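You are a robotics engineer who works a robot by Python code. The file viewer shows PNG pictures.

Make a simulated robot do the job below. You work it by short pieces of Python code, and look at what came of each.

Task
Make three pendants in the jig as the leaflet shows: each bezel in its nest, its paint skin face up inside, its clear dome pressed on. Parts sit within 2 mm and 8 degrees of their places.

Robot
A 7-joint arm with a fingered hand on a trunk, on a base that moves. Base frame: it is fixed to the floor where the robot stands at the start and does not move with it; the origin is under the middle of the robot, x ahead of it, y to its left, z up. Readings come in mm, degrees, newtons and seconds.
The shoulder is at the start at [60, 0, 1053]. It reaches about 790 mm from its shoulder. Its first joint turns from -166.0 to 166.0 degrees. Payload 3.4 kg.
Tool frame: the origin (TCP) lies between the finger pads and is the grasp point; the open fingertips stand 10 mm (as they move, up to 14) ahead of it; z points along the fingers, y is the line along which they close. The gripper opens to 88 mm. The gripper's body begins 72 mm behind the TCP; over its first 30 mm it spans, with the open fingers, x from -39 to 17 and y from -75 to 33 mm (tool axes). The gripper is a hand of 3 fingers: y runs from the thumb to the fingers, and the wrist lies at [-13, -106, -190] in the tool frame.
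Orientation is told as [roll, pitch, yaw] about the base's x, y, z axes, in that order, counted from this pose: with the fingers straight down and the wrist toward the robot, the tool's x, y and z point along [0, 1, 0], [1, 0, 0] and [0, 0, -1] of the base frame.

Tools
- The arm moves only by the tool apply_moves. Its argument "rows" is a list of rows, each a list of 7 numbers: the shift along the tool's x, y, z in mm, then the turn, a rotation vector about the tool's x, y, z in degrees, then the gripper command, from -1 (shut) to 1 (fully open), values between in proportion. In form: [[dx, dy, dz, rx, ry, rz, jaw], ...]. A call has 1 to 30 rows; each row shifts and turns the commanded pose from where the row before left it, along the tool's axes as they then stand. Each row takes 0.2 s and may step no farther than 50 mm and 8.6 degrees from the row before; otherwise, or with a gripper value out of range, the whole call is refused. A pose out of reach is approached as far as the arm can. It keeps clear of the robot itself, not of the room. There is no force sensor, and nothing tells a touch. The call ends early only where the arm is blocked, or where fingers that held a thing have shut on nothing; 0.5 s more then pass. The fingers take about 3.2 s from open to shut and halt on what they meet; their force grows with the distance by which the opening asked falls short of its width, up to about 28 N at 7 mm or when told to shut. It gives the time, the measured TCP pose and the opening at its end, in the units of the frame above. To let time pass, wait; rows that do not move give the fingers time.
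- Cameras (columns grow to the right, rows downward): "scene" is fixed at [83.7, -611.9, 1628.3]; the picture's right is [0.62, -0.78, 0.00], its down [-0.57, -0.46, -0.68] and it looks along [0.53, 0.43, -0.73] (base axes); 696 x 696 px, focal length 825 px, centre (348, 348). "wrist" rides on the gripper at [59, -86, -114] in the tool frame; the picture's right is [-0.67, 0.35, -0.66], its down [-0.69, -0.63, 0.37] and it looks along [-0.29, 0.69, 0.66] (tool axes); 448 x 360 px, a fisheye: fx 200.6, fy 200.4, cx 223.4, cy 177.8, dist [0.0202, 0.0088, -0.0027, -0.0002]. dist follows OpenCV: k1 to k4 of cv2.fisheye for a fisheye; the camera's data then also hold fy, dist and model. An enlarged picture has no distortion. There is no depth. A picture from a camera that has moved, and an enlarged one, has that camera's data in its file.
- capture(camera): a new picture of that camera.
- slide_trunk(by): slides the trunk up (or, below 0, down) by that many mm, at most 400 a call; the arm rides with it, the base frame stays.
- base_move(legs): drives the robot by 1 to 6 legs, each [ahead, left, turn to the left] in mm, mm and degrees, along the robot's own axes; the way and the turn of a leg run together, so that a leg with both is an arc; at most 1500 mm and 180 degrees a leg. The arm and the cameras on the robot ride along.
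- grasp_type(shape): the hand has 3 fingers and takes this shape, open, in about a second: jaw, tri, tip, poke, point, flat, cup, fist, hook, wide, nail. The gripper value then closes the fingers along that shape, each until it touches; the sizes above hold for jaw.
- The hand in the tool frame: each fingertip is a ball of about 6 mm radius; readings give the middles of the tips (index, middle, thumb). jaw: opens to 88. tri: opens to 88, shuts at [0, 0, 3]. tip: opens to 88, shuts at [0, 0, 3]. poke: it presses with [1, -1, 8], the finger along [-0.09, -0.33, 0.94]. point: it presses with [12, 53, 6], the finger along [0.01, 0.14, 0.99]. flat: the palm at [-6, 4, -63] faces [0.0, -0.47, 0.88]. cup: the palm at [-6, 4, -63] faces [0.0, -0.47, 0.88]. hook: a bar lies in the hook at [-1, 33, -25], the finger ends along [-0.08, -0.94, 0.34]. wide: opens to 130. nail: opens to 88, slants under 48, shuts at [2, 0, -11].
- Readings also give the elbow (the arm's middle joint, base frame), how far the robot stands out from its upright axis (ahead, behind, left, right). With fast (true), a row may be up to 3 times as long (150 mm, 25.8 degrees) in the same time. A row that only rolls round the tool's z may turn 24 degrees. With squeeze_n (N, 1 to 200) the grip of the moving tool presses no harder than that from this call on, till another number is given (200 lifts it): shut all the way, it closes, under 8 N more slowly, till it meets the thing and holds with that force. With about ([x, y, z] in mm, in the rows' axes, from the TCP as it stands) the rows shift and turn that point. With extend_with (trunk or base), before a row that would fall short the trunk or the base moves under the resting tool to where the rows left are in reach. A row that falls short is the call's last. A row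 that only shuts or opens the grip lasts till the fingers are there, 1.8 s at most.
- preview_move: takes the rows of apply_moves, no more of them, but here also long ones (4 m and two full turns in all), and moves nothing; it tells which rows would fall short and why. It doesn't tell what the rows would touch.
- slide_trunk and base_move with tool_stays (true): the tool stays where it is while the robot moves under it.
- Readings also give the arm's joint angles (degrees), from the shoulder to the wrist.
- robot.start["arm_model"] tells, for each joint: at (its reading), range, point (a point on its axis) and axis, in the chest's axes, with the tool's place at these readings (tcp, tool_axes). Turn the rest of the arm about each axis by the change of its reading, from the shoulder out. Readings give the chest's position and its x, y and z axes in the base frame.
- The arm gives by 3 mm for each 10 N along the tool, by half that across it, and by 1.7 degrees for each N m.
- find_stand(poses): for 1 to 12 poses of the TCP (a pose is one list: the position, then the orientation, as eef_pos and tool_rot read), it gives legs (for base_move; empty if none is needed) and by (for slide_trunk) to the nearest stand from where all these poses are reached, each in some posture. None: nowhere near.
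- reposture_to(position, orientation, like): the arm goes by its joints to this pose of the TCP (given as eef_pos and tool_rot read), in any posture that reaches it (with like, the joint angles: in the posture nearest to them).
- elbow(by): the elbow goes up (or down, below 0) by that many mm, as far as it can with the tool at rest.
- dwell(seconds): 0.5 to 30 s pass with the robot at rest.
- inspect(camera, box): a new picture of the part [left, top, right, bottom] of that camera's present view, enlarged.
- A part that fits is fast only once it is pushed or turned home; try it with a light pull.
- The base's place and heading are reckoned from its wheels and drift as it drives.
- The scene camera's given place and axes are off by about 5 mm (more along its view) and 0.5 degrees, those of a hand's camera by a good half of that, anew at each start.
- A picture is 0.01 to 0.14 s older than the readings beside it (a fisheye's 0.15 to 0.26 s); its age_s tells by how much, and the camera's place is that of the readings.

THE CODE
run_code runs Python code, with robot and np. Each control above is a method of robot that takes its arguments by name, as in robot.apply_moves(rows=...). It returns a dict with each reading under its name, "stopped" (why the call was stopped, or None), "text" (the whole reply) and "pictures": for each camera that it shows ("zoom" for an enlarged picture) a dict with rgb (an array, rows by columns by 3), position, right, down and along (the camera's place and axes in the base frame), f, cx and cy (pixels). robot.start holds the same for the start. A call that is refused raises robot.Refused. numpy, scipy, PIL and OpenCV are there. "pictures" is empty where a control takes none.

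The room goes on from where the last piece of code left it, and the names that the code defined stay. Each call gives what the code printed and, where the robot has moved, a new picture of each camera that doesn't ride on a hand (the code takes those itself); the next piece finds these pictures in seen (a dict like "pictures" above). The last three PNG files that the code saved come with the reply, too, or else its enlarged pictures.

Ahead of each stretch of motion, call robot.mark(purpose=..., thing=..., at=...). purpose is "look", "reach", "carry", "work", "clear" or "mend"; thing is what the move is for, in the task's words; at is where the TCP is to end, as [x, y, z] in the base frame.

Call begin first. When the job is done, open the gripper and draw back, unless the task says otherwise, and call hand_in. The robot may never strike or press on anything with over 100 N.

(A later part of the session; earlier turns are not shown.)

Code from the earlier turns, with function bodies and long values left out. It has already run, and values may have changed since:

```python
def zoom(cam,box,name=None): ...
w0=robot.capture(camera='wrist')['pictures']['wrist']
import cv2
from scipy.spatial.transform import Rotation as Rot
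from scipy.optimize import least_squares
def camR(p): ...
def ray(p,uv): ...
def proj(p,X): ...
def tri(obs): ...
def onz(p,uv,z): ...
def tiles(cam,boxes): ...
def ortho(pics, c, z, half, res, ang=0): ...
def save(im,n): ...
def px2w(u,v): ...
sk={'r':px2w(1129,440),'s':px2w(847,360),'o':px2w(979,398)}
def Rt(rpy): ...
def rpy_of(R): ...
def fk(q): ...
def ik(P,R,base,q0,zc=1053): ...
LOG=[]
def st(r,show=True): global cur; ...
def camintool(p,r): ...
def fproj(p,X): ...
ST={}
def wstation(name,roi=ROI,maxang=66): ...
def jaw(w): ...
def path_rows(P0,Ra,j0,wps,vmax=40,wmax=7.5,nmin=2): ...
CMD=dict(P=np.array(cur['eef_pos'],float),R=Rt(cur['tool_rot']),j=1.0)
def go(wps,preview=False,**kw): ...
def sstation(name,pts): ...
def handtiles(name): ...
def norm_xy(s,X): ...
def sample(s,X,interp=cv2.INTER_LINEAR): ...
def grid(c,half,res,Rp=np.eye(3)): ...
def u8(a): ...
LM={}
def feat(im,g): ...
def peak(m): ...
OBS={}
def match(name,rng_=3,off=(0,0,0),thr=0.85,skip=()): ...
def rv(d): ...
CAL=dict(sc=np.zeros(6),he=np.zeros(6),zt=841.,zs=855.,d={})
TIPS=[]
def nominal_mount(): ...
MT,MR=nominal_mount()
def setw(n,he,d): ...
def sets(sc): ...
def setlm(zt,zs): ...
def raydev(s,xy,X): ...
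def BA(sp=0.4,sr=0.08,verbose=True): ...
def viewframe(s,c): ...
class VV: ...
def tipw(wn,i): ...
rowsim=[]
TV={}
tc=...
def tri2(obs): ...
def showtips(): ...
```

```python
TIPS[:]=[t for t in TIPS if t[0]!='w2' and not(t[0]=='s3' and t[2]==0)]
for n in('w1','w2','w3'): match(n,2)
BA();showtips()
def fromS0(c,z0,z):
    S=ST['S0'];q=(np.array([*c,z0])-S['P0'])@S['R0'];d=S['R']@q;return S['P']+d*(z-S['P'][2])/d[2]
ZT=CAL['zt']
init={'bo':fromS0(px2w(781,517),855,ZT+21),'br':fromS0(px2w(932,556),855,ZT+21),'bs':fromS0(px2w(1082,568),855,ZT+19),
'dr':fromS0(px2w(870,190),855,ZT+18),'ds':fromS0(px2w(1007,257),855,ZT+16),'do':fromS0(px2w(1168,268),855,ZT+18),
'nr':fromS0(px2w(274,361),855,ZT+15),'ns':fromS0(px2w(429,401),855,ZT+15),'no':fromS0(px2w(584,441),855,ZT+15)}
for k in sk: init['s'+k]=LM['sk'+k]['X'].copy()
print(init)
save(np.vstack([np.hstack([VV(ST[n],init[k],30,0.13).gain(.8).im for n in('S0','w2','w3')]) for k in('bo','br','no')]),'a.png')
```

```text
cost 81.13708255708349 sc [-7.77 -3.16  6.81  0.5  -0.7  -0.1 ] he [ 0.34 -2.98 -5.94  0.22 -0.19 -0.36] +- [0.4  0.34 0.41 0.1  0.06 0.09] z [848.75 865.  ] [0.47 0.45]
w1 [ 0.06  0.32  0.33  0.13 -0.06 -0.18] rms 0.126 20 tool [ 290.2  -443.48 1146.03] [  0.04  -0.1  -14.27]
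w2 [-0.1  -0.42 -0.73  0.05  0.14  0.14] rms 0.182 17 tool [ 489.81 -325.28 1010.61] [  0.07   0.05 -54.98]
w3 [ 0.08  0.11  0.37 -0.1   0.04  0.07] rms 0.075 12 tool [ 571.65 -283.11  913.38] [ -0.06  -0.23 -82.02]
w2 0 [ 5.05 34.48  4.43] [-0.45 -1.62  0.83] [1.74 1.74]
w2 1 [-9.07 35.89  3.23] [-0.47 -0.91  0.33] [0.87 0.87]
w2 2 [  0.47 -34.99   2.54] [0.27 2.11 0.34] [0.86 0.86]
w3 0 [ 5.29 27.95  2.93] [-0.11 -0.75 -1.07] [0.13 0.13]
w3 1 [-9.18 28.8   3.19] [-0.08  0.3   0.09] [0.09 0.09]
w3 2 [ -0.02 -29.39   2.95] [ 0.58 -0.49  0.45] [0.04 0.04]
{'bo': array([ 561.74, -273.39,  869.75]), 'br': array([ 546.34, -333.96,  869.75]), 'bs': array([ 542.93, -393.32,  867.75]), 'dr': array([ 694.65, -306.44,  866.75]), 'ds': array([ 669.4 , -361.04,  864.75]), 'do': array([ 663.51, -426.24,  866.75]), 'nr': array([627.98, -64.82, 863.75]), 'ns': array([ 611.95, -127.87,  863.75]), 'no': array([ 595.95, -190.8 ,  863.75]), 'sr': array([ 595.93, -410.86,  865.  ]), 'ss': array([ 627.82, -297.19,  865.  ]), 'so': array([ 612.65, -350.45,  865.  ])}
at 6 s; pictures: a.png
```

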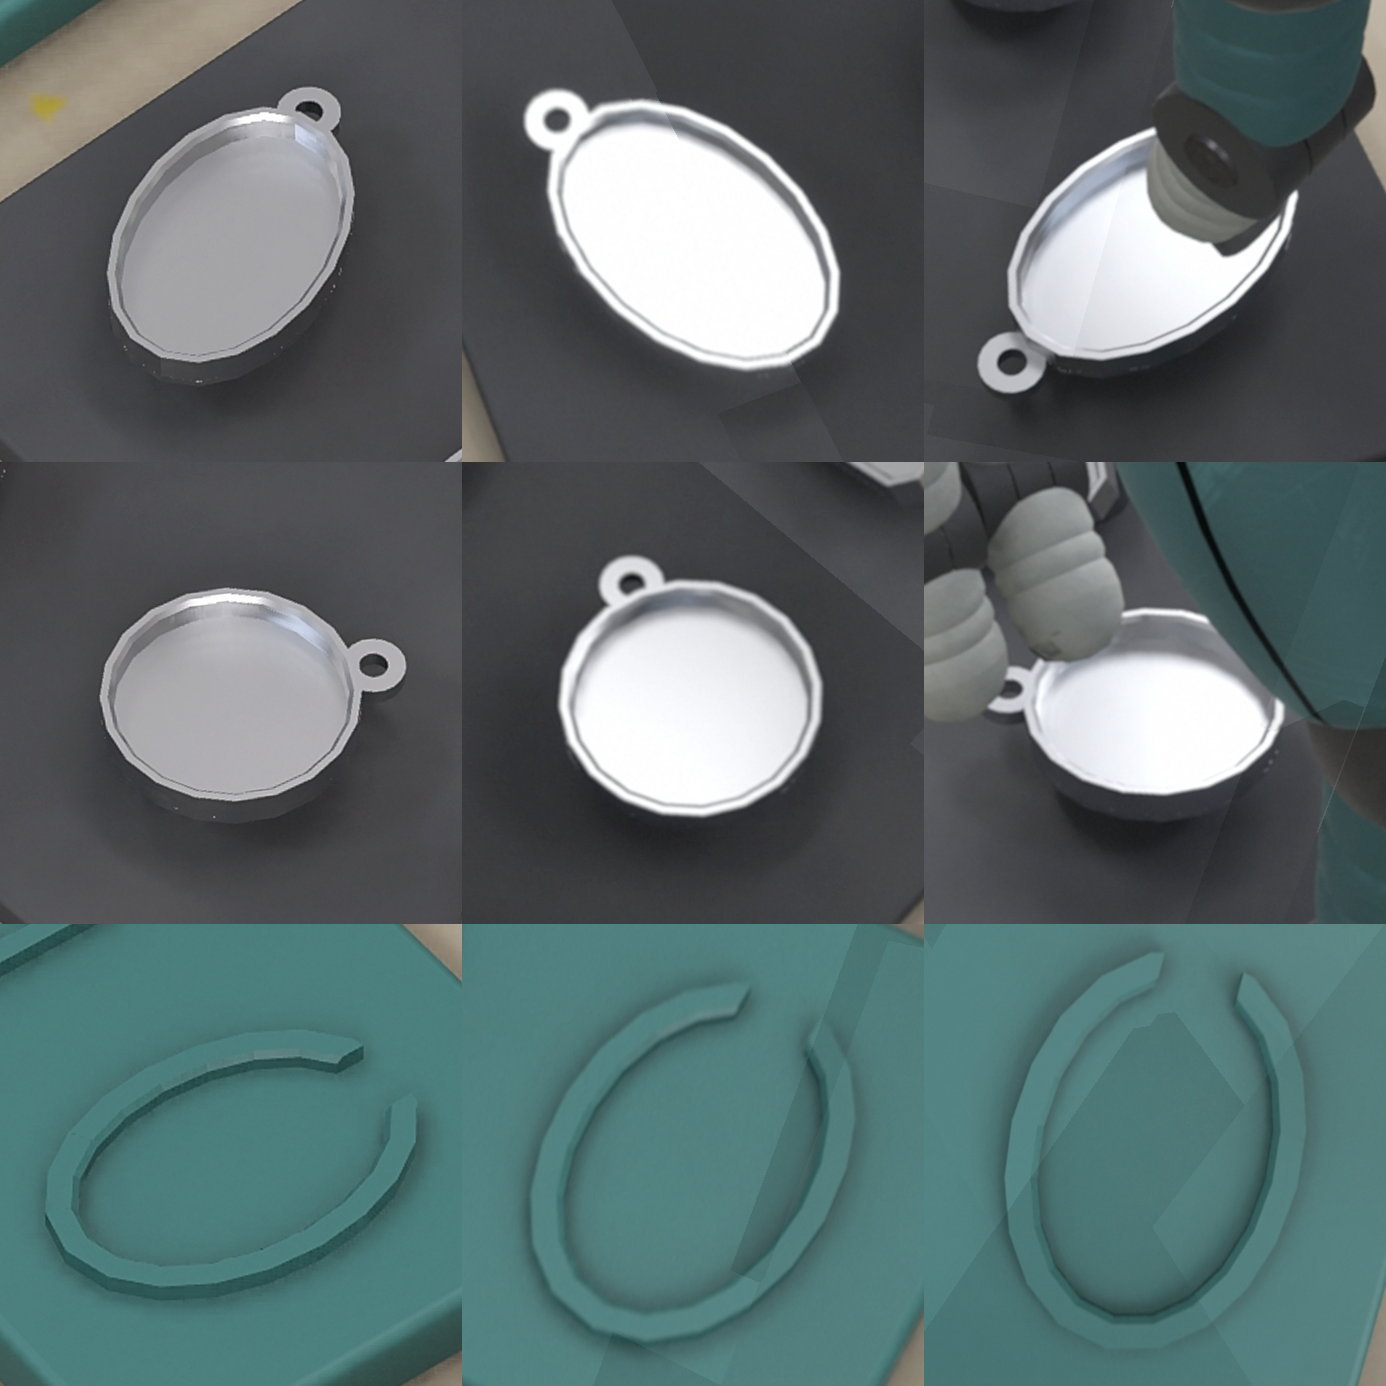

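```python
def outline(kind,a,b=None,ch=2.5,N=20):
    if b is None: b=a
    if kind=='s':
        return np.array([(a,-b+ch),(a,b-ch),(a-ch,b),(-a+ch,b),(-a,b-ch),(-a,-b+ch),(-a+ch,-b),(a-ch,-b)])
    t=np.arange(N)*2*np.pi/N;return np.stack([a*np.cos(t),b*np.sin(t)],1)
def dens(V,z,counts):
    P=[];Nn=[]
    for i in range(len(V)):
        a,b=V[i],V[(i+1)%len(V)];n=counts[i%len(counts)];t=(b-a)/np.linalg.norm(b-a)
        for s in (np.arange(n)+.5)/n: P.append([*(a+(b-a)*s),z]);Nn.append([t[1],-t[0],0])
    return np.array(P),np.array(Nn)
def cont(kind,a,b,ch,z): return dens(outline(kind,a,a if kind!='o' else b,ch),z,[16,2] if kind=='s' else [4])
def poseR(p): return Rot.from_euler('xyz',[p.get('rx',0),p.get('ry',0),p['yaw']],degrees=True).as_matrix()
def poseT(p): return np.array([p['x'],p['y'],p['z']])
def m_bezel(p):
    P,N=cont(p['k'],p['a'],p.get('b'),p.get('ch',2.5),0)
    L,LN=dens(outline('r',p['lr'],N=24)+[p['lx'],0],p['lz'],[1])
    B,BN=cont(p['k'],p['a'],p.get('b'),p.get('ch',2.5),-p['h'])
    return [dict(P=P,N=N,pol=-1,name='rim',m=~((N[:,0]>.7)&(abs(P[:,1])<6))),dict(P=L,N=LN,pol=-1,name='loop',m=LN[:,0]>-.2),dict(P=B,N=BN,pol=0,name='bot',vis='near')]
def edges(s,p,model,rng_,use,thr=4,chan=None,mask=None):
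    R,T=poseR(p),poseT(p);out=[];step=.06;ts=np.arange(-rng_-.5,rng_+.501,step)
    from scipy.ndimage import gaussian_filter1d as gf
    for ci,c in enumerate(model(p)):
        if c['name'] not in use: continue
        P=c['P']@R.T+T;N=c['N']@R.T;Tn=np.cross(R[:,2],N)
        vd=s['P']-P;vd/=np.linalg.norm(vd,axis=1)[:,None];fac=(vd*N).sum(1)
        ok=c.get('m',np.ones(len(P),bool)).copy()
        if c.get('vis')=='near': ok&=fac>.15
        if c.get('vis')=='far': ok&=fac<-.05
        if mask is not None: ok&=mask(s,P)
        X=P[:,None,None]+N[:,None,None]*ts[None,:,None,None]+Tn[:,None,None]*np.array([-.35,0,.35])[None,None,:,None]
        I=sample(s,X);ok&=(I.sum(-1)>0).all((1,2));I=I.mean(2)
        g=gf(I,2.2,axis=1,order=1)/step*.35
        pol=use[c['name']] if isinstance(use,dict) else c['pol']
        g=np.linalg.norm(g,axis=-1)/1.73 if pol==0 else pol*(g.mean(-1) if chan is None else g@np.array(chan))
        for i in np.where(ok)[0]:
            gi=g[i,8:-8];j=np.argmax(gi)
            if gi[j]<thr or j in(0,len(gi)-1): continue
            t=ts[8+j]+step*.5*(gi[j-1]-gi[j+1])/(gi[j-1]-2*gi[j]+gi[j+1])
            d=P[i]+N[i]*t-s['P'];out.append((ci,i,s['P'],d/np.linalg.norm(d)))
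    return out
def fit(p,model,views,free,use,rngs=(1.5,.7,.4),thr=4,quiet=False,prior=None,**kw):
    p=dict(p)
    for rg in rngs:
        E=[edges(ST[v],p,model,rg,use,thr,**kw) for v in views];cnt=[len(e) for e in E];E=sum(E,[])
        ci=np.array([e[0] for e in E]);ii=np.array([e[1] for e in E]);O=np.array([e[2] for e in E]);D=np.array([e[3] for e in E])
        def f(x):
            q=dict(p);q.update(zip(free,x));cs=model(q);off=np.cumsum([0]+[len(c['P']) for c in cs]);R=poseR(q)
            P=np.vstack([c['P'] for c in cs])[off[ci]+ii]@R.T+poseT(q);N=np.vstack([c['N'] for c in cs])[off[ci]+ii]@R.T
            n=np.cross(np.cross(R[:,2],N),D);n/=np.linalg.norm(n,axis=1)[:,None]
            return np.r_[((P-O)*n).sum(1),(x-x0)*.01,[(q[k]-m)/sg*.1 for k,(m,sg) in (prior or {}).items()]]
        x0=np.array([p.get(k,0) for k in free],float);so=least_squares(f,x0,loss='soft_l1',f_scale=max(rg/8,.06));p.update(zip(free,map(float,so.x)))
    if not quiet: print({k:round(p[k],2) for k in free},cnt,'med',np.median(abs(so.fun[:len(E)])).round(3))
    return p
def draw(v,p,model,col=(255,0,0),names=None):
    for c in model(p):
        if names and c['name'] not in names: continue
        for u in v.px(c['P']@poseR(p).T+poseT(p)): cv2.circle(v.im,(int(u[0]*16),int(u[1]*16)),14,col,-1,cv2.LINE_AA,4)
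    return v
def show(p,model,views,half=28,res=.125,g=.8): return np.hstack([draw(VV(ST[n],poseT(p),half,res).gain(g),p,model).im for n in views])
def mk(k,**kw): return dict(x=init[k][0],y=init[k][1],z=init[k][2],k=k[1],**kw)
PT={}
PT['bo']=fit(mk('bo',yaw=7,a=22,b=14.3,lx=25.5,lr=4.2,lz=-2,h=6),m_bezel,['S0','w1','w2','w3'],['x','y','z','yaw','a','b','lx','lr','lz'],['rim','loop'],(2,1,.5))
PT['br']=fit(mk('br',yaw=-49,a=17,lx=20.5,lr=4.2,lz=-2,h=6),m_bezel,['S0','w1','w2','w3'],['x','y','z','yaw','a','lx','lr','lz'],['rim','loop'],(2,1,.5))
save(np.vstack([show(PT[k],m_bezel,['S0','w2','w3']) for k in('bo','br')]+[np.hstack([VV(ST[n],init['bs'],28,.125).gain(.8).im for n in('S0','w1','w2')])]),'a.png')
```

```text
{'x': 561.79, 'y': -273.42, 'z': 869.26, 'yaw': 10.87, 'a': 22.22, 'b': 14.63, 'lx': 24.89, 'lr': 4.34, 'lz': -3.11} [84, 84, 84, 65] med 0.055
{'x': 546.54, 'y': -333.83, 'z': 869.27, 'yaw': -48.78, 'a': 17.15, 'lx': 19.78, 'lr': 3.24, 'lz': 0.37} [79, 73, 72, 54] med 0.088
at 6 s; pictures: a.png
```

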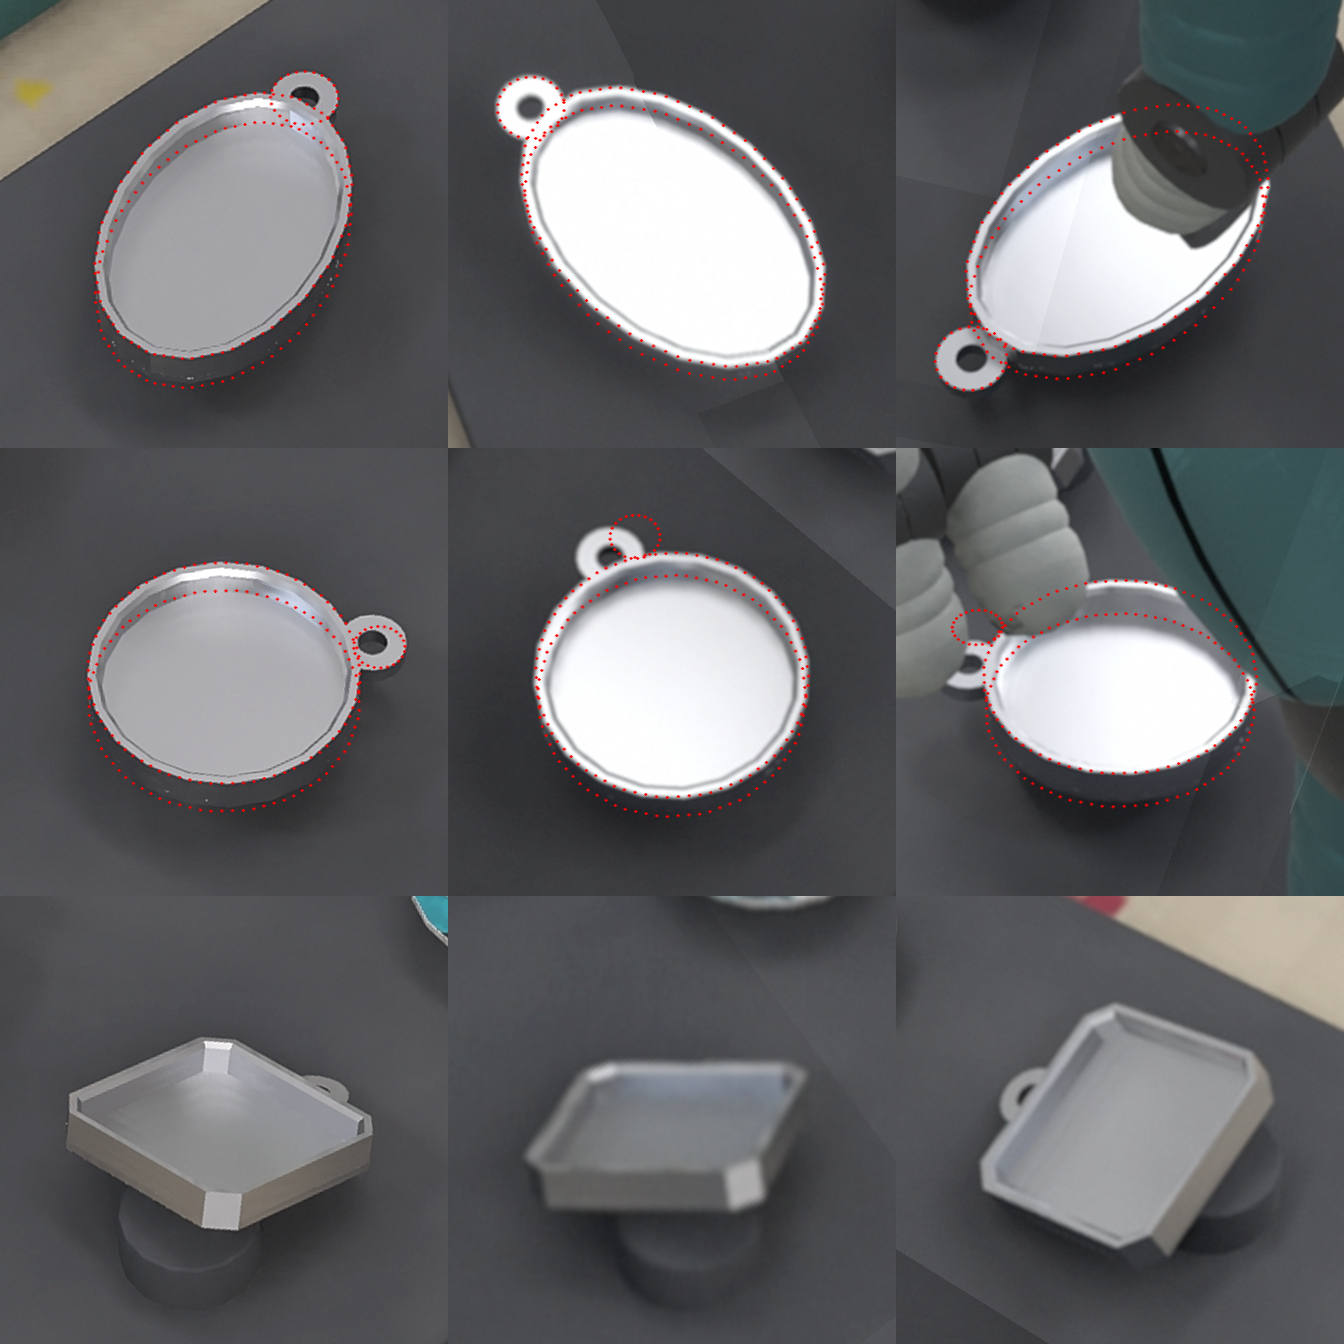

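```python
PT['br']=fit(mk('br',yaw=-38,a=17.1,lx=19.8,lr=4.3,lz=-3.1,h=5.4),m_bezel,['S0','w1','w2','w3'],['x','y','z','yaw','a','lx','lr','lz'],['rim','loop'],(1.5,1,.5))
va,vb=[VV(ST[n],init['bs'],28,.125) for n in('S0','w2')]
def pose_from_corners(C):  # left-loop, right-loop, right-back, left-back
    C=np.array(C);ex=(C[0]+C[1]-C[2]-C[3]);ey=(C[0]+C[3]-C[1]-C[2]);ex/=np.linalg.norm(ex);ey/=np.linalg.norm(ey)
    U,_,Vt=np.linalg.svd(np.stack([ex,ey,np.cross(ex,ey)],1));e=Rot.from_matrix(U@Vt).as_euler('xyz',degrees=True);c=C.mean(0)
    return dict(x=c[0],y=c[1],z=c[2],rx=e[0],ry=e[1],yaw=e[2])
C=[tri2([(ST['S0'],va.xy(*a)),(ST['w2'],vb.xy(*b))]) for a,b in[((218,143),(87,277)),((371,229),(201,112)),((225,297),(359,167)),((75,202),(242,348))]]
print(C)
p=dict(pose_from_corners([c[0] for c in C]),k='s',a=15.3,ch=3,lx=18,lr=4.3,lz=-3.1,h=5.4);print(p)
PT['bs']=fit(p,m_bezel,['S0','w2'],['x','y','z','yaw','rx','ry','a','ch','h','lx'],{'rim':-1,'loop':-1,'bot':-1},(.8,.5,.4),thr=2)
for k in('bo','br'): PT[k]['h']=PT['bs']['h']
def m_nest(p):
    P,N=cont(p['k'],p['a'],p.get('b'),p.get('ch',5),0);m=~((P[:,0]>0)&(abs(P[:,1])<8))
    B,_=cont(p['k'],p['a'],p.get('b'),p.get('ch',5),-p['h'])
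    w=p['w'];I,IN=cont(p['k'],p['a']-w,p.get('b',0)-w,p.get('ch',5)-w*.586,-p['h']);mi=~((I[:,0]>0)&(abs(I[:,1])<8))
    return [dict(P=P,N=N,pol=-1,name='top',m=m),dict(P=B,N=N,pol=1,name='bot',vis='near',m=m),dict(P=I,N=IN,pol=-1,name='in',vis='far',m=mi)]
PT['no']=fit(mk('no',yaw=-14.2,a=26.3,b=18.7,h=2.5,w=3.6),m_nest,['S0','w1','w2','w3'],['x','y','z','yaw','a','b'],['top'],(1.5,1,.5),thr=1.5)
PT['ns']=fit(dict(mk('ns',yaw=-14.2,a=19.4,ch=5.5,h=2.5,w=3.6)),m_nest,['S0','w1','w2','w3'],['x','y','z','yaw','a','ch'],['top'],(1.5,1,.5),thr=1.5)
PT['nr']=fit(dict(mk('nr',yaw=-14.2,a=21.3,h=2.5,w=3.6),z=PT['no']['z']),m_nest,['S0'],['x','y','a'],['top'],(1.5,1,.5),thr=1.5)
save(np.vstack([show(PT[k],m_bezel,['S0','w2','w1']) for k in('br','bs')]),'a.png')
save(np.vstack([np.hstack([show(PT[k],m_nest,['S0'],res=.1) for k in('nr','ns','no')]),np.hstack([show(PT['no'],m_nest,['w2','w3'],res=.1),show(PT['ns'],m_nest,['w3'],res=.1)])]),'b.png')
```

```text
{'x': 546.55, 'y': -333.81, 'z': 869.27, 'yaw': -39.07, 'a': 17.14, 'lx': 19.89, 'lr': 4.36, 'lz': -3.1} [84, 84, 84, 57] med 0.051
[(array([ 558.47, -385.2 ,  860.13]), array([0.05, 0.05])), (array([ 551.18, -409.99,  866.36]), array([0.21, 0.21])), (array([ 527.84, -400.66,  876.48]), array([0.03, 0.03])), (array([ 535.56, -375.64,  870.11]), array([0.85, 0.85]))]
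{'x': np.float64(543.2611634983791), 'y': np.float64(-392.87307890005144), 'z': np.float64(868.2706149787277), 'rx': np.float64(-14.66189971254158), 'ry': np.float64(21.897690396050113), 'yaw': np.float64(-22.2802089376435), 'k': 's', 'a': 15.3, 'ch': 3, 'lx': 18, 'lr': 4.3, 'lz': -3.1, 'h': 5.4}
{'x': 543.28, 'y': -392.71, 'z': 868.18, 'yaw': -22.58, 'rx': -14.85, 'ry': 21.88, 'a': 15.07, 'ch': 3.18, 'h': 5.2, 'lx': 17.83} [106, 103] med 0.019
{'x': 596.08, 'y': -190.93, 'z': 863.44, 'yaw': -14.05, 'a': 26.79, 'b': 19.17} [68, 64, 68, 68] med 0.075
{'x': 611.99, 'y': -127.6, 'z': 863.49, 'yaw': -14.17, 'a': 19.55, 'ch': 5.8} [62, 53, 22, 37] med 0.04
{'x': 628.04, 'y': -64.26, 'a': 21.64} [70] med 0.015
at 6 s; pictures: a.png, b.png
```

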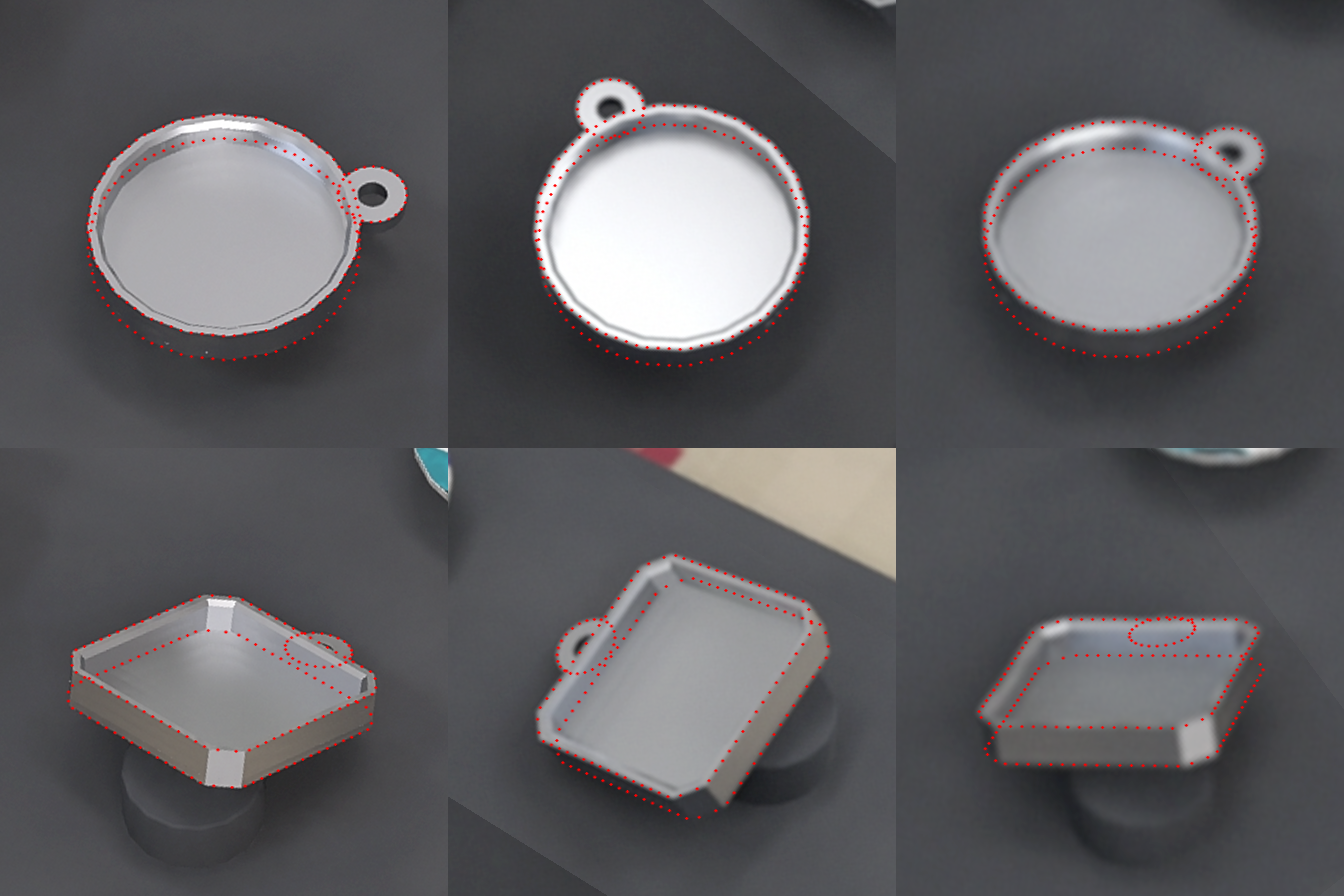

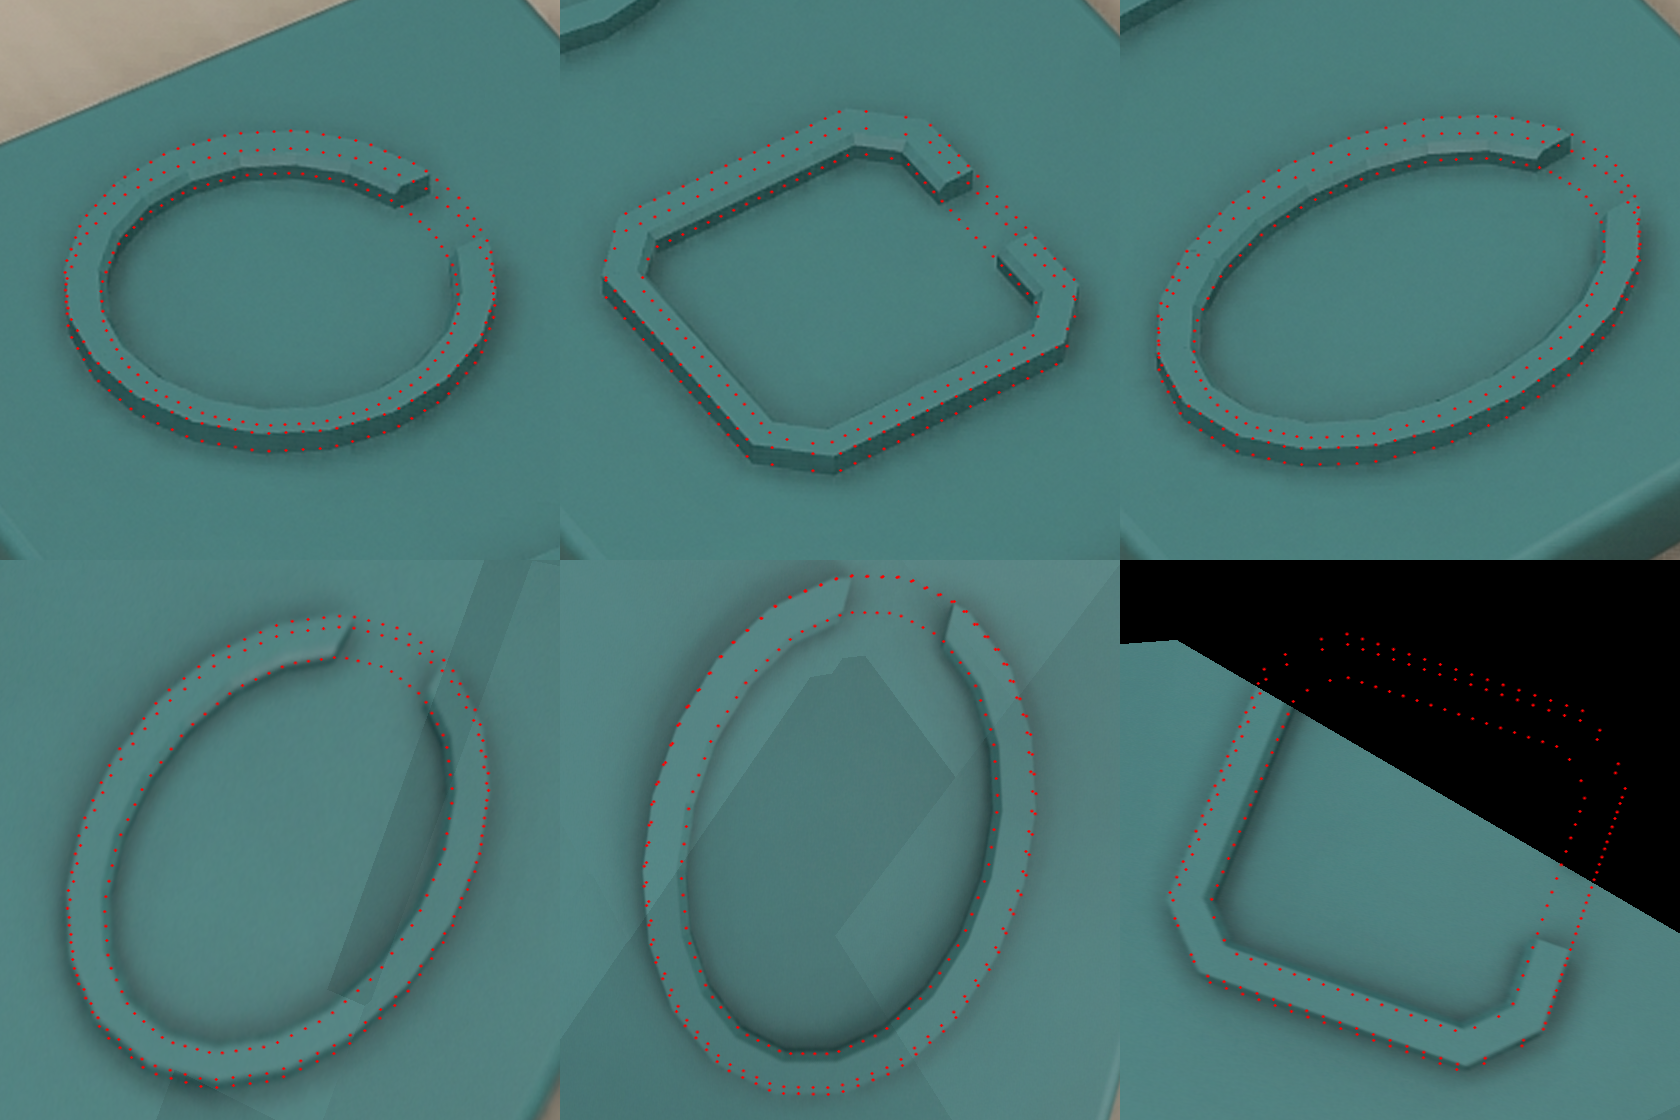

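```python
GR=np.array([[1,0,0],[0,-1,0],[0,0,-1.]])   # tool axes in the part's frame
def grasp_pose(p,off,G=GR):
    R=poseR(p)@G;return poseT(p)-R@np.array(off,float),R
def sync(n): CMD['P']=ST[n]['Pt'].copy();CMD['R']=ST[n]['Rt'].copy()
def cover(w,pts,maxang=64):
    # greedy tiles round groups of points (each group must fit in one tile if it can)
    bx=[]
    for g in pts:
        uv,th=fproj(w,g)
        if th.max()>maxang or uv.min()<0 or uv[:,0].max()>448 or uv[:,1].max()>360: continue
        lo,hi=uv.min(0),uv.max(0)
        if any(b[0]<=lo[0] and b[1]<=lo[1] and b[2]>=hi[0] and b[3]>=hi[1] for b in bx): continue
        sz=int(max(74,(hi-lo).max()+2));c=(lo+hi)/2;x=int(np.clip(c[0]-sz/2,0,448-sz));y=int(np.clip(c[1]-sz/2,0,360-sz));bx.append([x,y,x+sz,y+sz])
    return bx
def ring(c,r): t=np.arange(8)*np.pi/4;return np.array(c,float)+np.stack([r*np.cos(t),r*np.sin(t),0*t],1)
def station(n,lm=True,extra=()):
    w=robot.capture(camera='wrist')['pictures']['wrist'];r=LOG[-1];P=np.array(r['eef_pos']);R=Rt(r['tool_rot'])
    c=P+R@[0,0,5]
    groups=[ring(c,34)]+[ring(e,28) for e in extra]+([ring(l['X'],l['h']+4) for l in LM.values()] if lm else [])
    T=tiles('wrist',cover(w,groups))
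    ST['w'+n]=dict(kind='w',full=w,tiles=T,P0=np.array(w['position'],float),R0=camR(w),read=r);setw('w'+n,CAL['he'],np.zeros(6))
    sstation('s'+n,[c]);sets(CAL['sc'])
    s=ST['w'+n];print('tiles',len(T),'tool by cam',s['Pt'],rpy_of(s['Rt']),'cmd',CMD['P'],rpy_of(CMD['R']))
    return s
sync('w3')
P,R=grasp_pose(PT['bo'],(-1.9,0.3,3.5));print(P,rpy_of(R))
robot.mark(purpose='reach',thing='oval bezel',at=list(map(float,P)))
go([(P+[0,0,14],R,jaw(40),20),(P,R,jaw(40),10)])
station('4')
print({k:(v[1],v[2]) for k,v in match('w4',3).items()})
def showh(n,items,half=36,res=.11,c=None,g=.8):
    w=ST['w'+n];ims=[]
    for k in('s','w'):
        v=VV(ST[k+n],w['Pt']+w['Rt']@[0,0,4] if c is None else c,half,res).gain(g)
        for p,m,*o in items: draw(v,p,m,*o)
        for i in range(3): v.ball(tipw('w'+n,i),col=(0,255,0))
        ims.append(v.im)
    return np.hstack(ims)
save(showh('4',[(PT['bo'],m_bezel)]),'a.png')
```

```text
[ 563.6  -272.77  872.76] [  0.     0.   -79.13]
t 7.1 pos [564.7, -273.5, 872.5] rot [0.0, -0.1, -79.1] w 40.1 tips [[5.0, 26.0, 2.9], [-8.4, 26.0, 2.9], [0.2, -26.6, 2.5]] q [114.0, -24.7, 108.7, 138.9, -32.7, 18.5, 94.8] stopped None
tiles 12 tool by cam [ 564.1  -274.29  873.07] [  0.01  -0.12 -78.93] cmd [ 563.6  -272.77  872.76] [  0.     0.   -79.13]
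{'t15': (0.98, array([-2. , -0.2,  0. ])), 'skr': (0.96, array([-2.4, -0.4,  0. ])), 'sko': (0.98, array([-2.8, -0.8,  0. ]))}
at 7 s; pictures: scene, a.png
```

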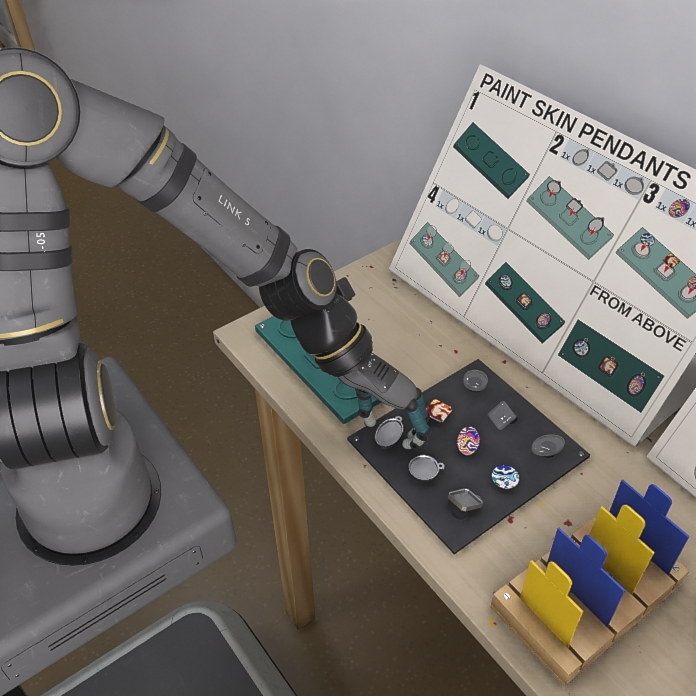

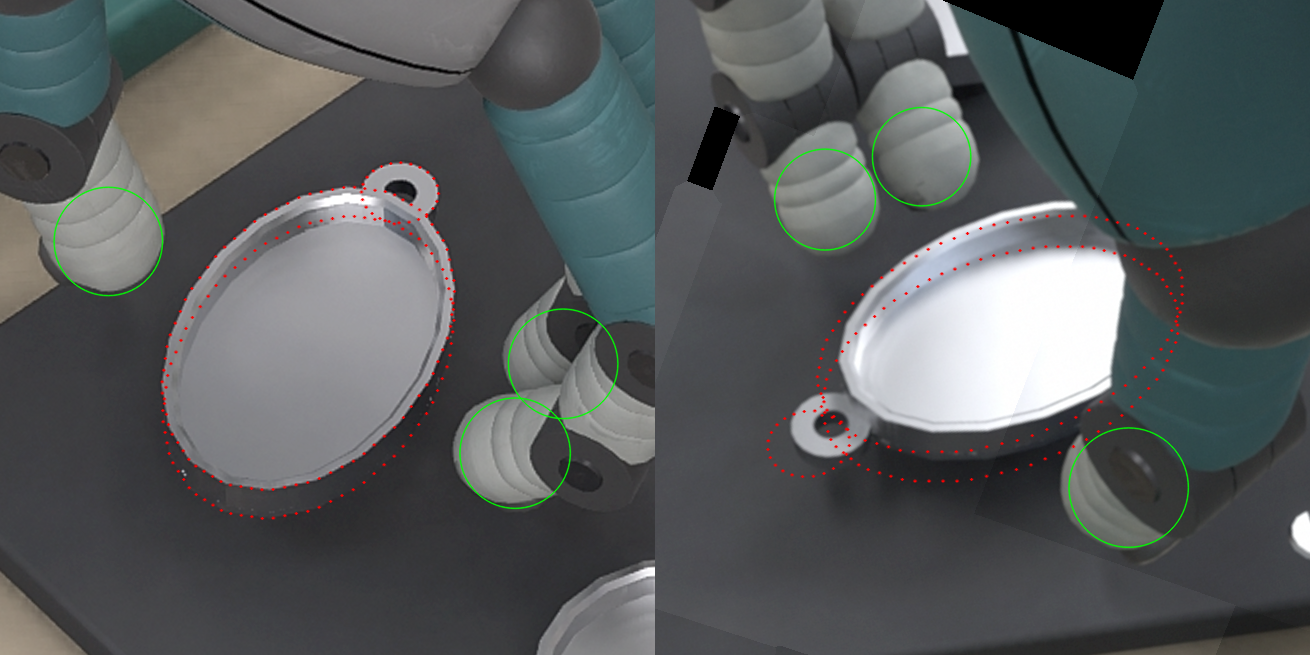

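```python
st(robot.dwell(seconds=0.5))
station('4')
print({k:(v[1],v[2]) for k,v in match('w4',4).items()})
save(showh('4',[(PT['bo'],m_bezel)]),'a.png')
```

```text
t 7.6 pos [565.1, -273.5, 872.3] rot [0.0, -0.1, -79.1] w 40.2 tips [[5.0, 26.0, 2.9], [-8.4, 26.0, 2.9], [0.2, -26.6, 2.5]] q [114.2, -24.7, 108.9, 138.8, -32.6, 18.4, 94.8] stopped None
tiles 12 tool by cam [ 564.48 -274.34  872.8 ] [  0.04  -0.09 -78.91] cmd [ 563.6  -272.77  872.76] [  0.     0.   -79.13]
{'t3': (1.0, array([ 0.5, -2.5,  0. ])), 't4': (1.0, array([-0.2, -1.7,  0. ])), 't5': (1.0, array([-0.4, -1.5,  0. ])), 't6': (0.96, array([-0.7, -1.1,  0. ])), 't9': (0.97, array([ 0.6, -3.3,  0. ])), 't10': (0.92, array([-1.2, -2.1,  0. ])), 'sks': (0.97, array([-1.2, -3.2,  0. ]))}
at 8 s; pictures: scene, a.png
```

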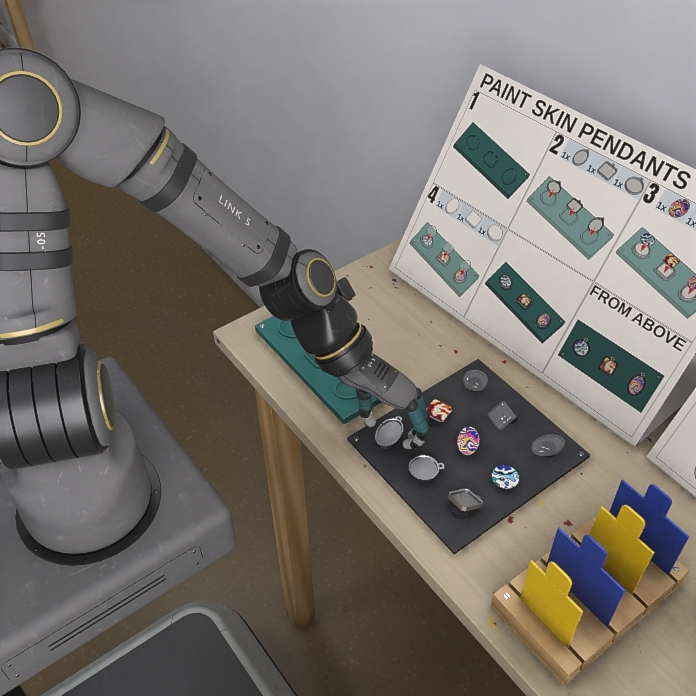

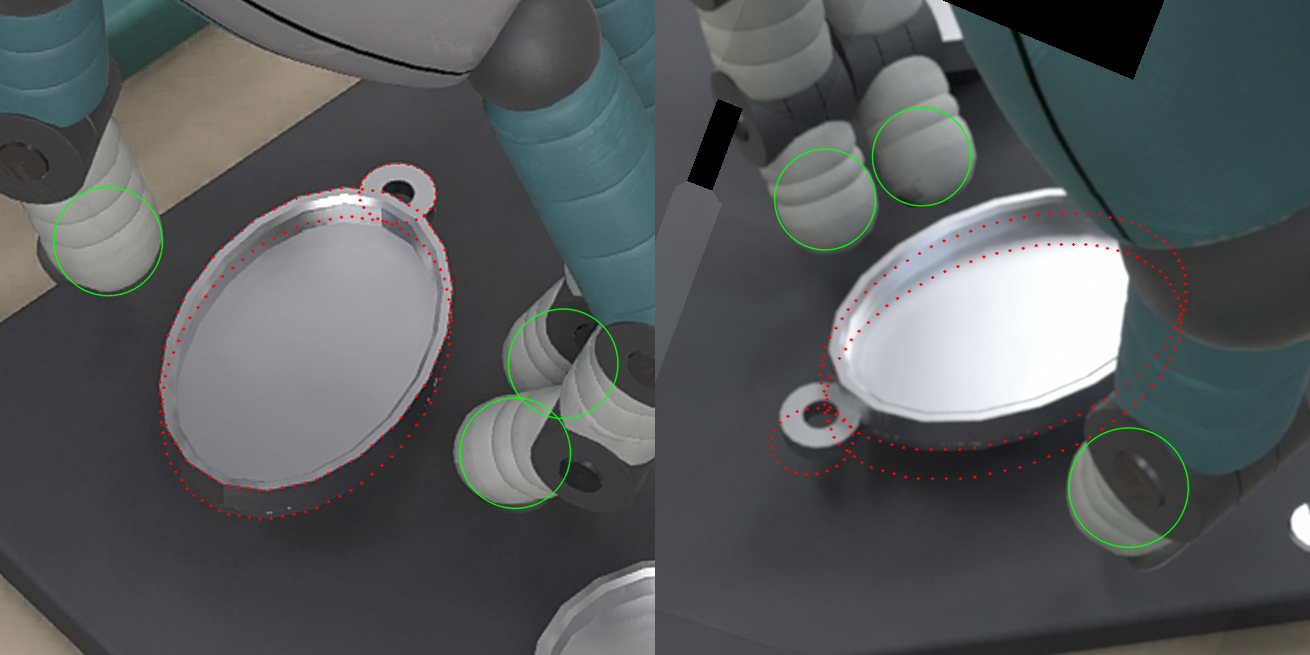

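```python
STALE={'w1','w2','w3'}
def fit_tip(sn,wn,i,sector,r=5.9,X=None):
    X=tipw(wn,i) if X is None else X
    v=VV(ST[sn],X,12,.075);im=cv2.GaussianBlur(v.im.astype(np.float32),(0,0),1.5);c=np.array([159.5,159.5])
    an=np.radians(np.arange(sector[0],sector[1],3.));D=np.stack([np.cos(an),-np.sin(an)],1);rp=r/.075
    for rg in(20,10,6):
        ts=np.arange(-rg,rg+1.);Q=(c+D[:,None]*(rp+ts)[None,:,None]).astype(np.float32)
        I=cv2.remap(im,Q[...,0],Q[...,1],cv2.INTER_LINEAR);g=np.linalg.norm(np.gradient(I,axis=1),axis=-1);E=c+D*(rp+ts[g.argmax(1)])[:,None]
        c=least_squares(lambda c:np.linalg.norm(E-c,axis=1)-rp,c,loss='soft_l1',f_scale=1.).x
    v.gain(.7);cv2.circle(v.im,(int(c[0]*16),int(c[1]*16)),int(rp*16),(0,255,0),1,cv2.LINE_AA,4)
    for e in E: cv2.circle(v.im,(int(e[0]),int(e[1])),1,(255,0,0),-1)
    return v.xy(*c),v.im
SEC={('s',0):(150,235),('s',1):(125,285),('s',2):(235,365),('w',0):(195,365),('w',1):(195,365),('w',2):(160,262)}
def tips_at(n,add=True,which=(0,1,2)):
    ims=[];out={}
    if add: TIPS[:]=[t for t in TIPS if t[1]!='w'+n]
    for i in which:
        o=[fit_tip(k+n,'w'+n,i,SEC[k,i]) for k in'sw'];ims.append(np.vstack([a[1] for a in o]))
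        X,e=tri2([(ST[k+n],a[0]) for k,a in zip('sw',o)]);w=ST['w'+n];out[i]=X
        print('tip',i,X,'tool',w['Rt'].T@(X-w['Pt']),'read',w['read']['fingertips'][i],e)
        if add: TIPS.extend([(k+n,'w'+n,i,a[0]) for k,a in zip('sw',o)])
    return out,np.hstack(ims)
def simil(A,B):
    a,b=A.mean(0),B.mean(0);U,S,Vt=np.linalg.svd((B-b).T@(A-a));D=np.diag([1,1,np.linalg.det(U@Vt)]);R=U@D@Vt;s=(S*np.diag(D)).sum()/((A-a)**2).sum();return s,R,b-s*R@a
def setpose(p,T,R):
    e=Rot.from_matrix(R).as_euler('xyz',degrees=True);return dict(p,x=T[0],y=T[1],z=T[2],rx=e[0],ry=e[1],yaw=e[2])
def BA(sp=0.5,sr=0.1,verbose=True,names=None):
    names=names or list(OBS);A=np.array([l['X'] for l in LM.values()]+[ST['S0']['P']])
    def f(x):
        sets(x[:6]);setlm(x[12],x[13]);res=[x[:3]/7,x[3:6]/.6,x[6:9]/3.5,x[9:12]/.3]
        for i,n in enumerate(names):
            d=x[14+6*i:20+6*i];setw(n,x[6:12],d);s=ST[n]
            if n in STALE: res+=[d[:3]/5,d[3:]/1.]
            else: res+=[d[:3]/sp,d[3:]/sr,(s['Pt']-s['read']['eef_pos'])/sp,np.degrees(Rot.from_matrix(s['Rt']@Rt(s['read']['tool_rot']).T).as_rotvec())/sr]
            if not OBS[n]: continue
            q=(np.array([LM[k]['X'] for k in OBS[n]])-s['P'])@s['R'];dd=np.array([[*o[0],1] for o in OBS[n].values()]);dd/=np.linalg.norm(dd,axis=1)[:,None]
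            e=np.cross(q,dd)/(0.05+np.linalg.norm(q,axis=1)*2e-4)[:,None];res.append((e/(1+(e*e).sum(1)/9)[:,None]**.25).ravel())
        for sn,wn,fi,xy in TIPS:
            w=ST[wn];e,_=raydev(ST[sn],xy,w['Pt']+w['Rt']@np.array(w['read']['fingertips'][fi]));res.append(e/0.3)
        return np.concatenate(res)
    x0=np.r_[CAL['sc'],CAL['he'],CAL['zt'],CAL['zs'],np.concatenate([CAL['d'].get(n,np.zeros(6)) for n in names])]
    so=least_squares(f,x0,method='lm');x=so.x;f(x)
    CAL.update(sc=x[:6],he=x[6:12],zt=x[12],zs=x[13])
    for i,n in enumerate(names): CAL['d'][n]=x[14+6*i:20+6*i]
    sd=np.sqrt(np.diag(np.linalg.inv(so.jac.T@so.jac)))
    print('cost',round(2*so.cost,1),'sc',x[:6],'he',x[6:12],'+-',sd[6:12],'z',x[12:14],sd[12:14])
    if verbose:
        for n in names: print(n,CAL['d'][n],'rms',np.sqrt(np.mean([np.sum(raydev(ST[n],o[0],LM[k]['X'])[0]**2) for k,o in OBS[n].items()])).round(3),len(OBS[n]),'tool',ST[n]['Pt'],rpy_of(ST[n]['Rt']))
    s_,R_,t_=simil(A,np.array([l['X'] for l in LM.values()]+[ST['S0']['P']]));print('scale',round(s_,4))
    for k,p in PT.items():
        flat=p.get('rx',0)==0 and p.get('ry',0)==0
        q=setpose(p,s_*R_@poseT(p)+t_,R_@poseR(p))
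        if flat: q['rx']=q['ry']=0
        for d in('a','b','lx'):
            if d in q: q[d]*=s_
        PT[k]=q
TIPS[:]=[]
o,im=tips_at('4');save(im,'b.png')
BA()
for n in('w1','w2','w3','w4'): match(n,2)
BA()
tips_at('4',add=False)
print(PT['bo'])
save(showh('4',[(PT['bo'],m_bezel)]),'a.png')
```

```text
tip 0 [ 574.44 -297.89  870.23] tool [ 5.24 25.03  2.61] read [5.0, 26.0, 2.9] [0.1 0.1]
tip 1 [ 560.75 -300.88  870.56] tool [-8.77 25.32  2.27] read [-8.4, 26.0, 2.9] [0.05 0.05]
tip 2 [ 559.97 -247.8   870.26] tool [  0.68 -26.91   2.49] read [0.2, -26.6, 2.5] [0.1 0.1]
cost 64.5 sc [-6.31 -4.15  5.97  0.49 -0.78 -0.13] he [ 0.19 -2.03 -5.96  0.09 -0.29 -0.28] +- [0.54 0.49 0.56 0.14 0.12 0.14] z [850.58 866.79] [0.43 0.41]
w1 [-0.19 -0.36  1.6  -0.   -0.11 -0.06] rms 0.102 20 tool [ 289.95 -444.16 1147.3 ] [ -0.07  -0.18 -14.14]
w2 [-1.01 -1.62  0.51 -0.07  0.18  0.31] rms 0.185 17 tool [ 488.9  -326.48 1011.85] [ -0.03  -0.02 -54.81]
w3 [-1.15 -0.89  1.85 -0.26  0.14  0.22] rms 0.062 12 tool [ 570.42 -284.11  914.86] [ -0.18  -0.38 -81.86]
w4 [ 0.34  0.44 -0.28  0.    0.02 -0.11] rms 0.022 7 tool [ 564.82 -273.89  872.51] [  0.03  -0.09 -79.02]
scale 0.9964
cost 66.0 sc [-5.56 -4.45  5.75  0.48 -0.82 -0.14] he [ 0.39 -2.2  -5.9   0.08 -0.21 -0.3 ] +- [0.49 0.46 0.55 0.14 0.1  0.14] z [850.59 866.81] [0.42 0.41]
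w1 [ 0.25 -0.59  1.44  0.08 -0.07  0.  ] rms 0.098 20 tool [ 290.39 -444.39 1147.14] [ -0.    -0.11 -14.08]
w2 [-0.85 -1.79  0.34  0.    0.17  0.36] rms 0.186 17 tool [ 489.06 -326.65 1011.68] [  0.02   0.03 -54.76]
w3 [-1.18 -1.07  1.69 -0.21  0.09  0.28] rms 0.063 12 tool [ 570.39 -284.29  914.71] [ -0.12  -0.33 -81.8 ]
w4 [ 0.33  0.45 -0.28 -0.    0.02 -0.11] rms 0.038 10 tool [ 564.81 -273.89  872.52] [  0.02  -0.09 -79.02]
scale 0.9995
tip 0 [ 574.75 -298.09  869.7 ] tool [ 5.14 25.65  2.85] read [5.0, 26.0, 2.9] [0.23 0.23]
tip 1 [ 561.05 -301.08  870.02] tool [-8.88 25.97  2.54] read [-8.4, 26.0, 2.9] [0.19 0.19]
tip 2 [ 560.34 -248.01  869.6 ] tool [  0.54 -26.26   2.88] read [0.2, -26.6, 2.5] [0.03 0.03]
{'x': np.float64(560.6626353257086), 'y': np.float64(-274.78413887721666), 'z': np.float64(871.102872585078), 'k': 'o', 'yaw': np.float64(10.975281187555789), 'a': np.float64(22.1261557907472), 'b': np.float64(14.565337955341503), 'lx': np.float64(24.790961664550302), 'lr': 4.342079097282794, 'lz': -3.109664448948961, 'h': 5.196954841041335, 'rx': 0, 'ry': 0}
at 8 s; pictures: b.png, a.png
```

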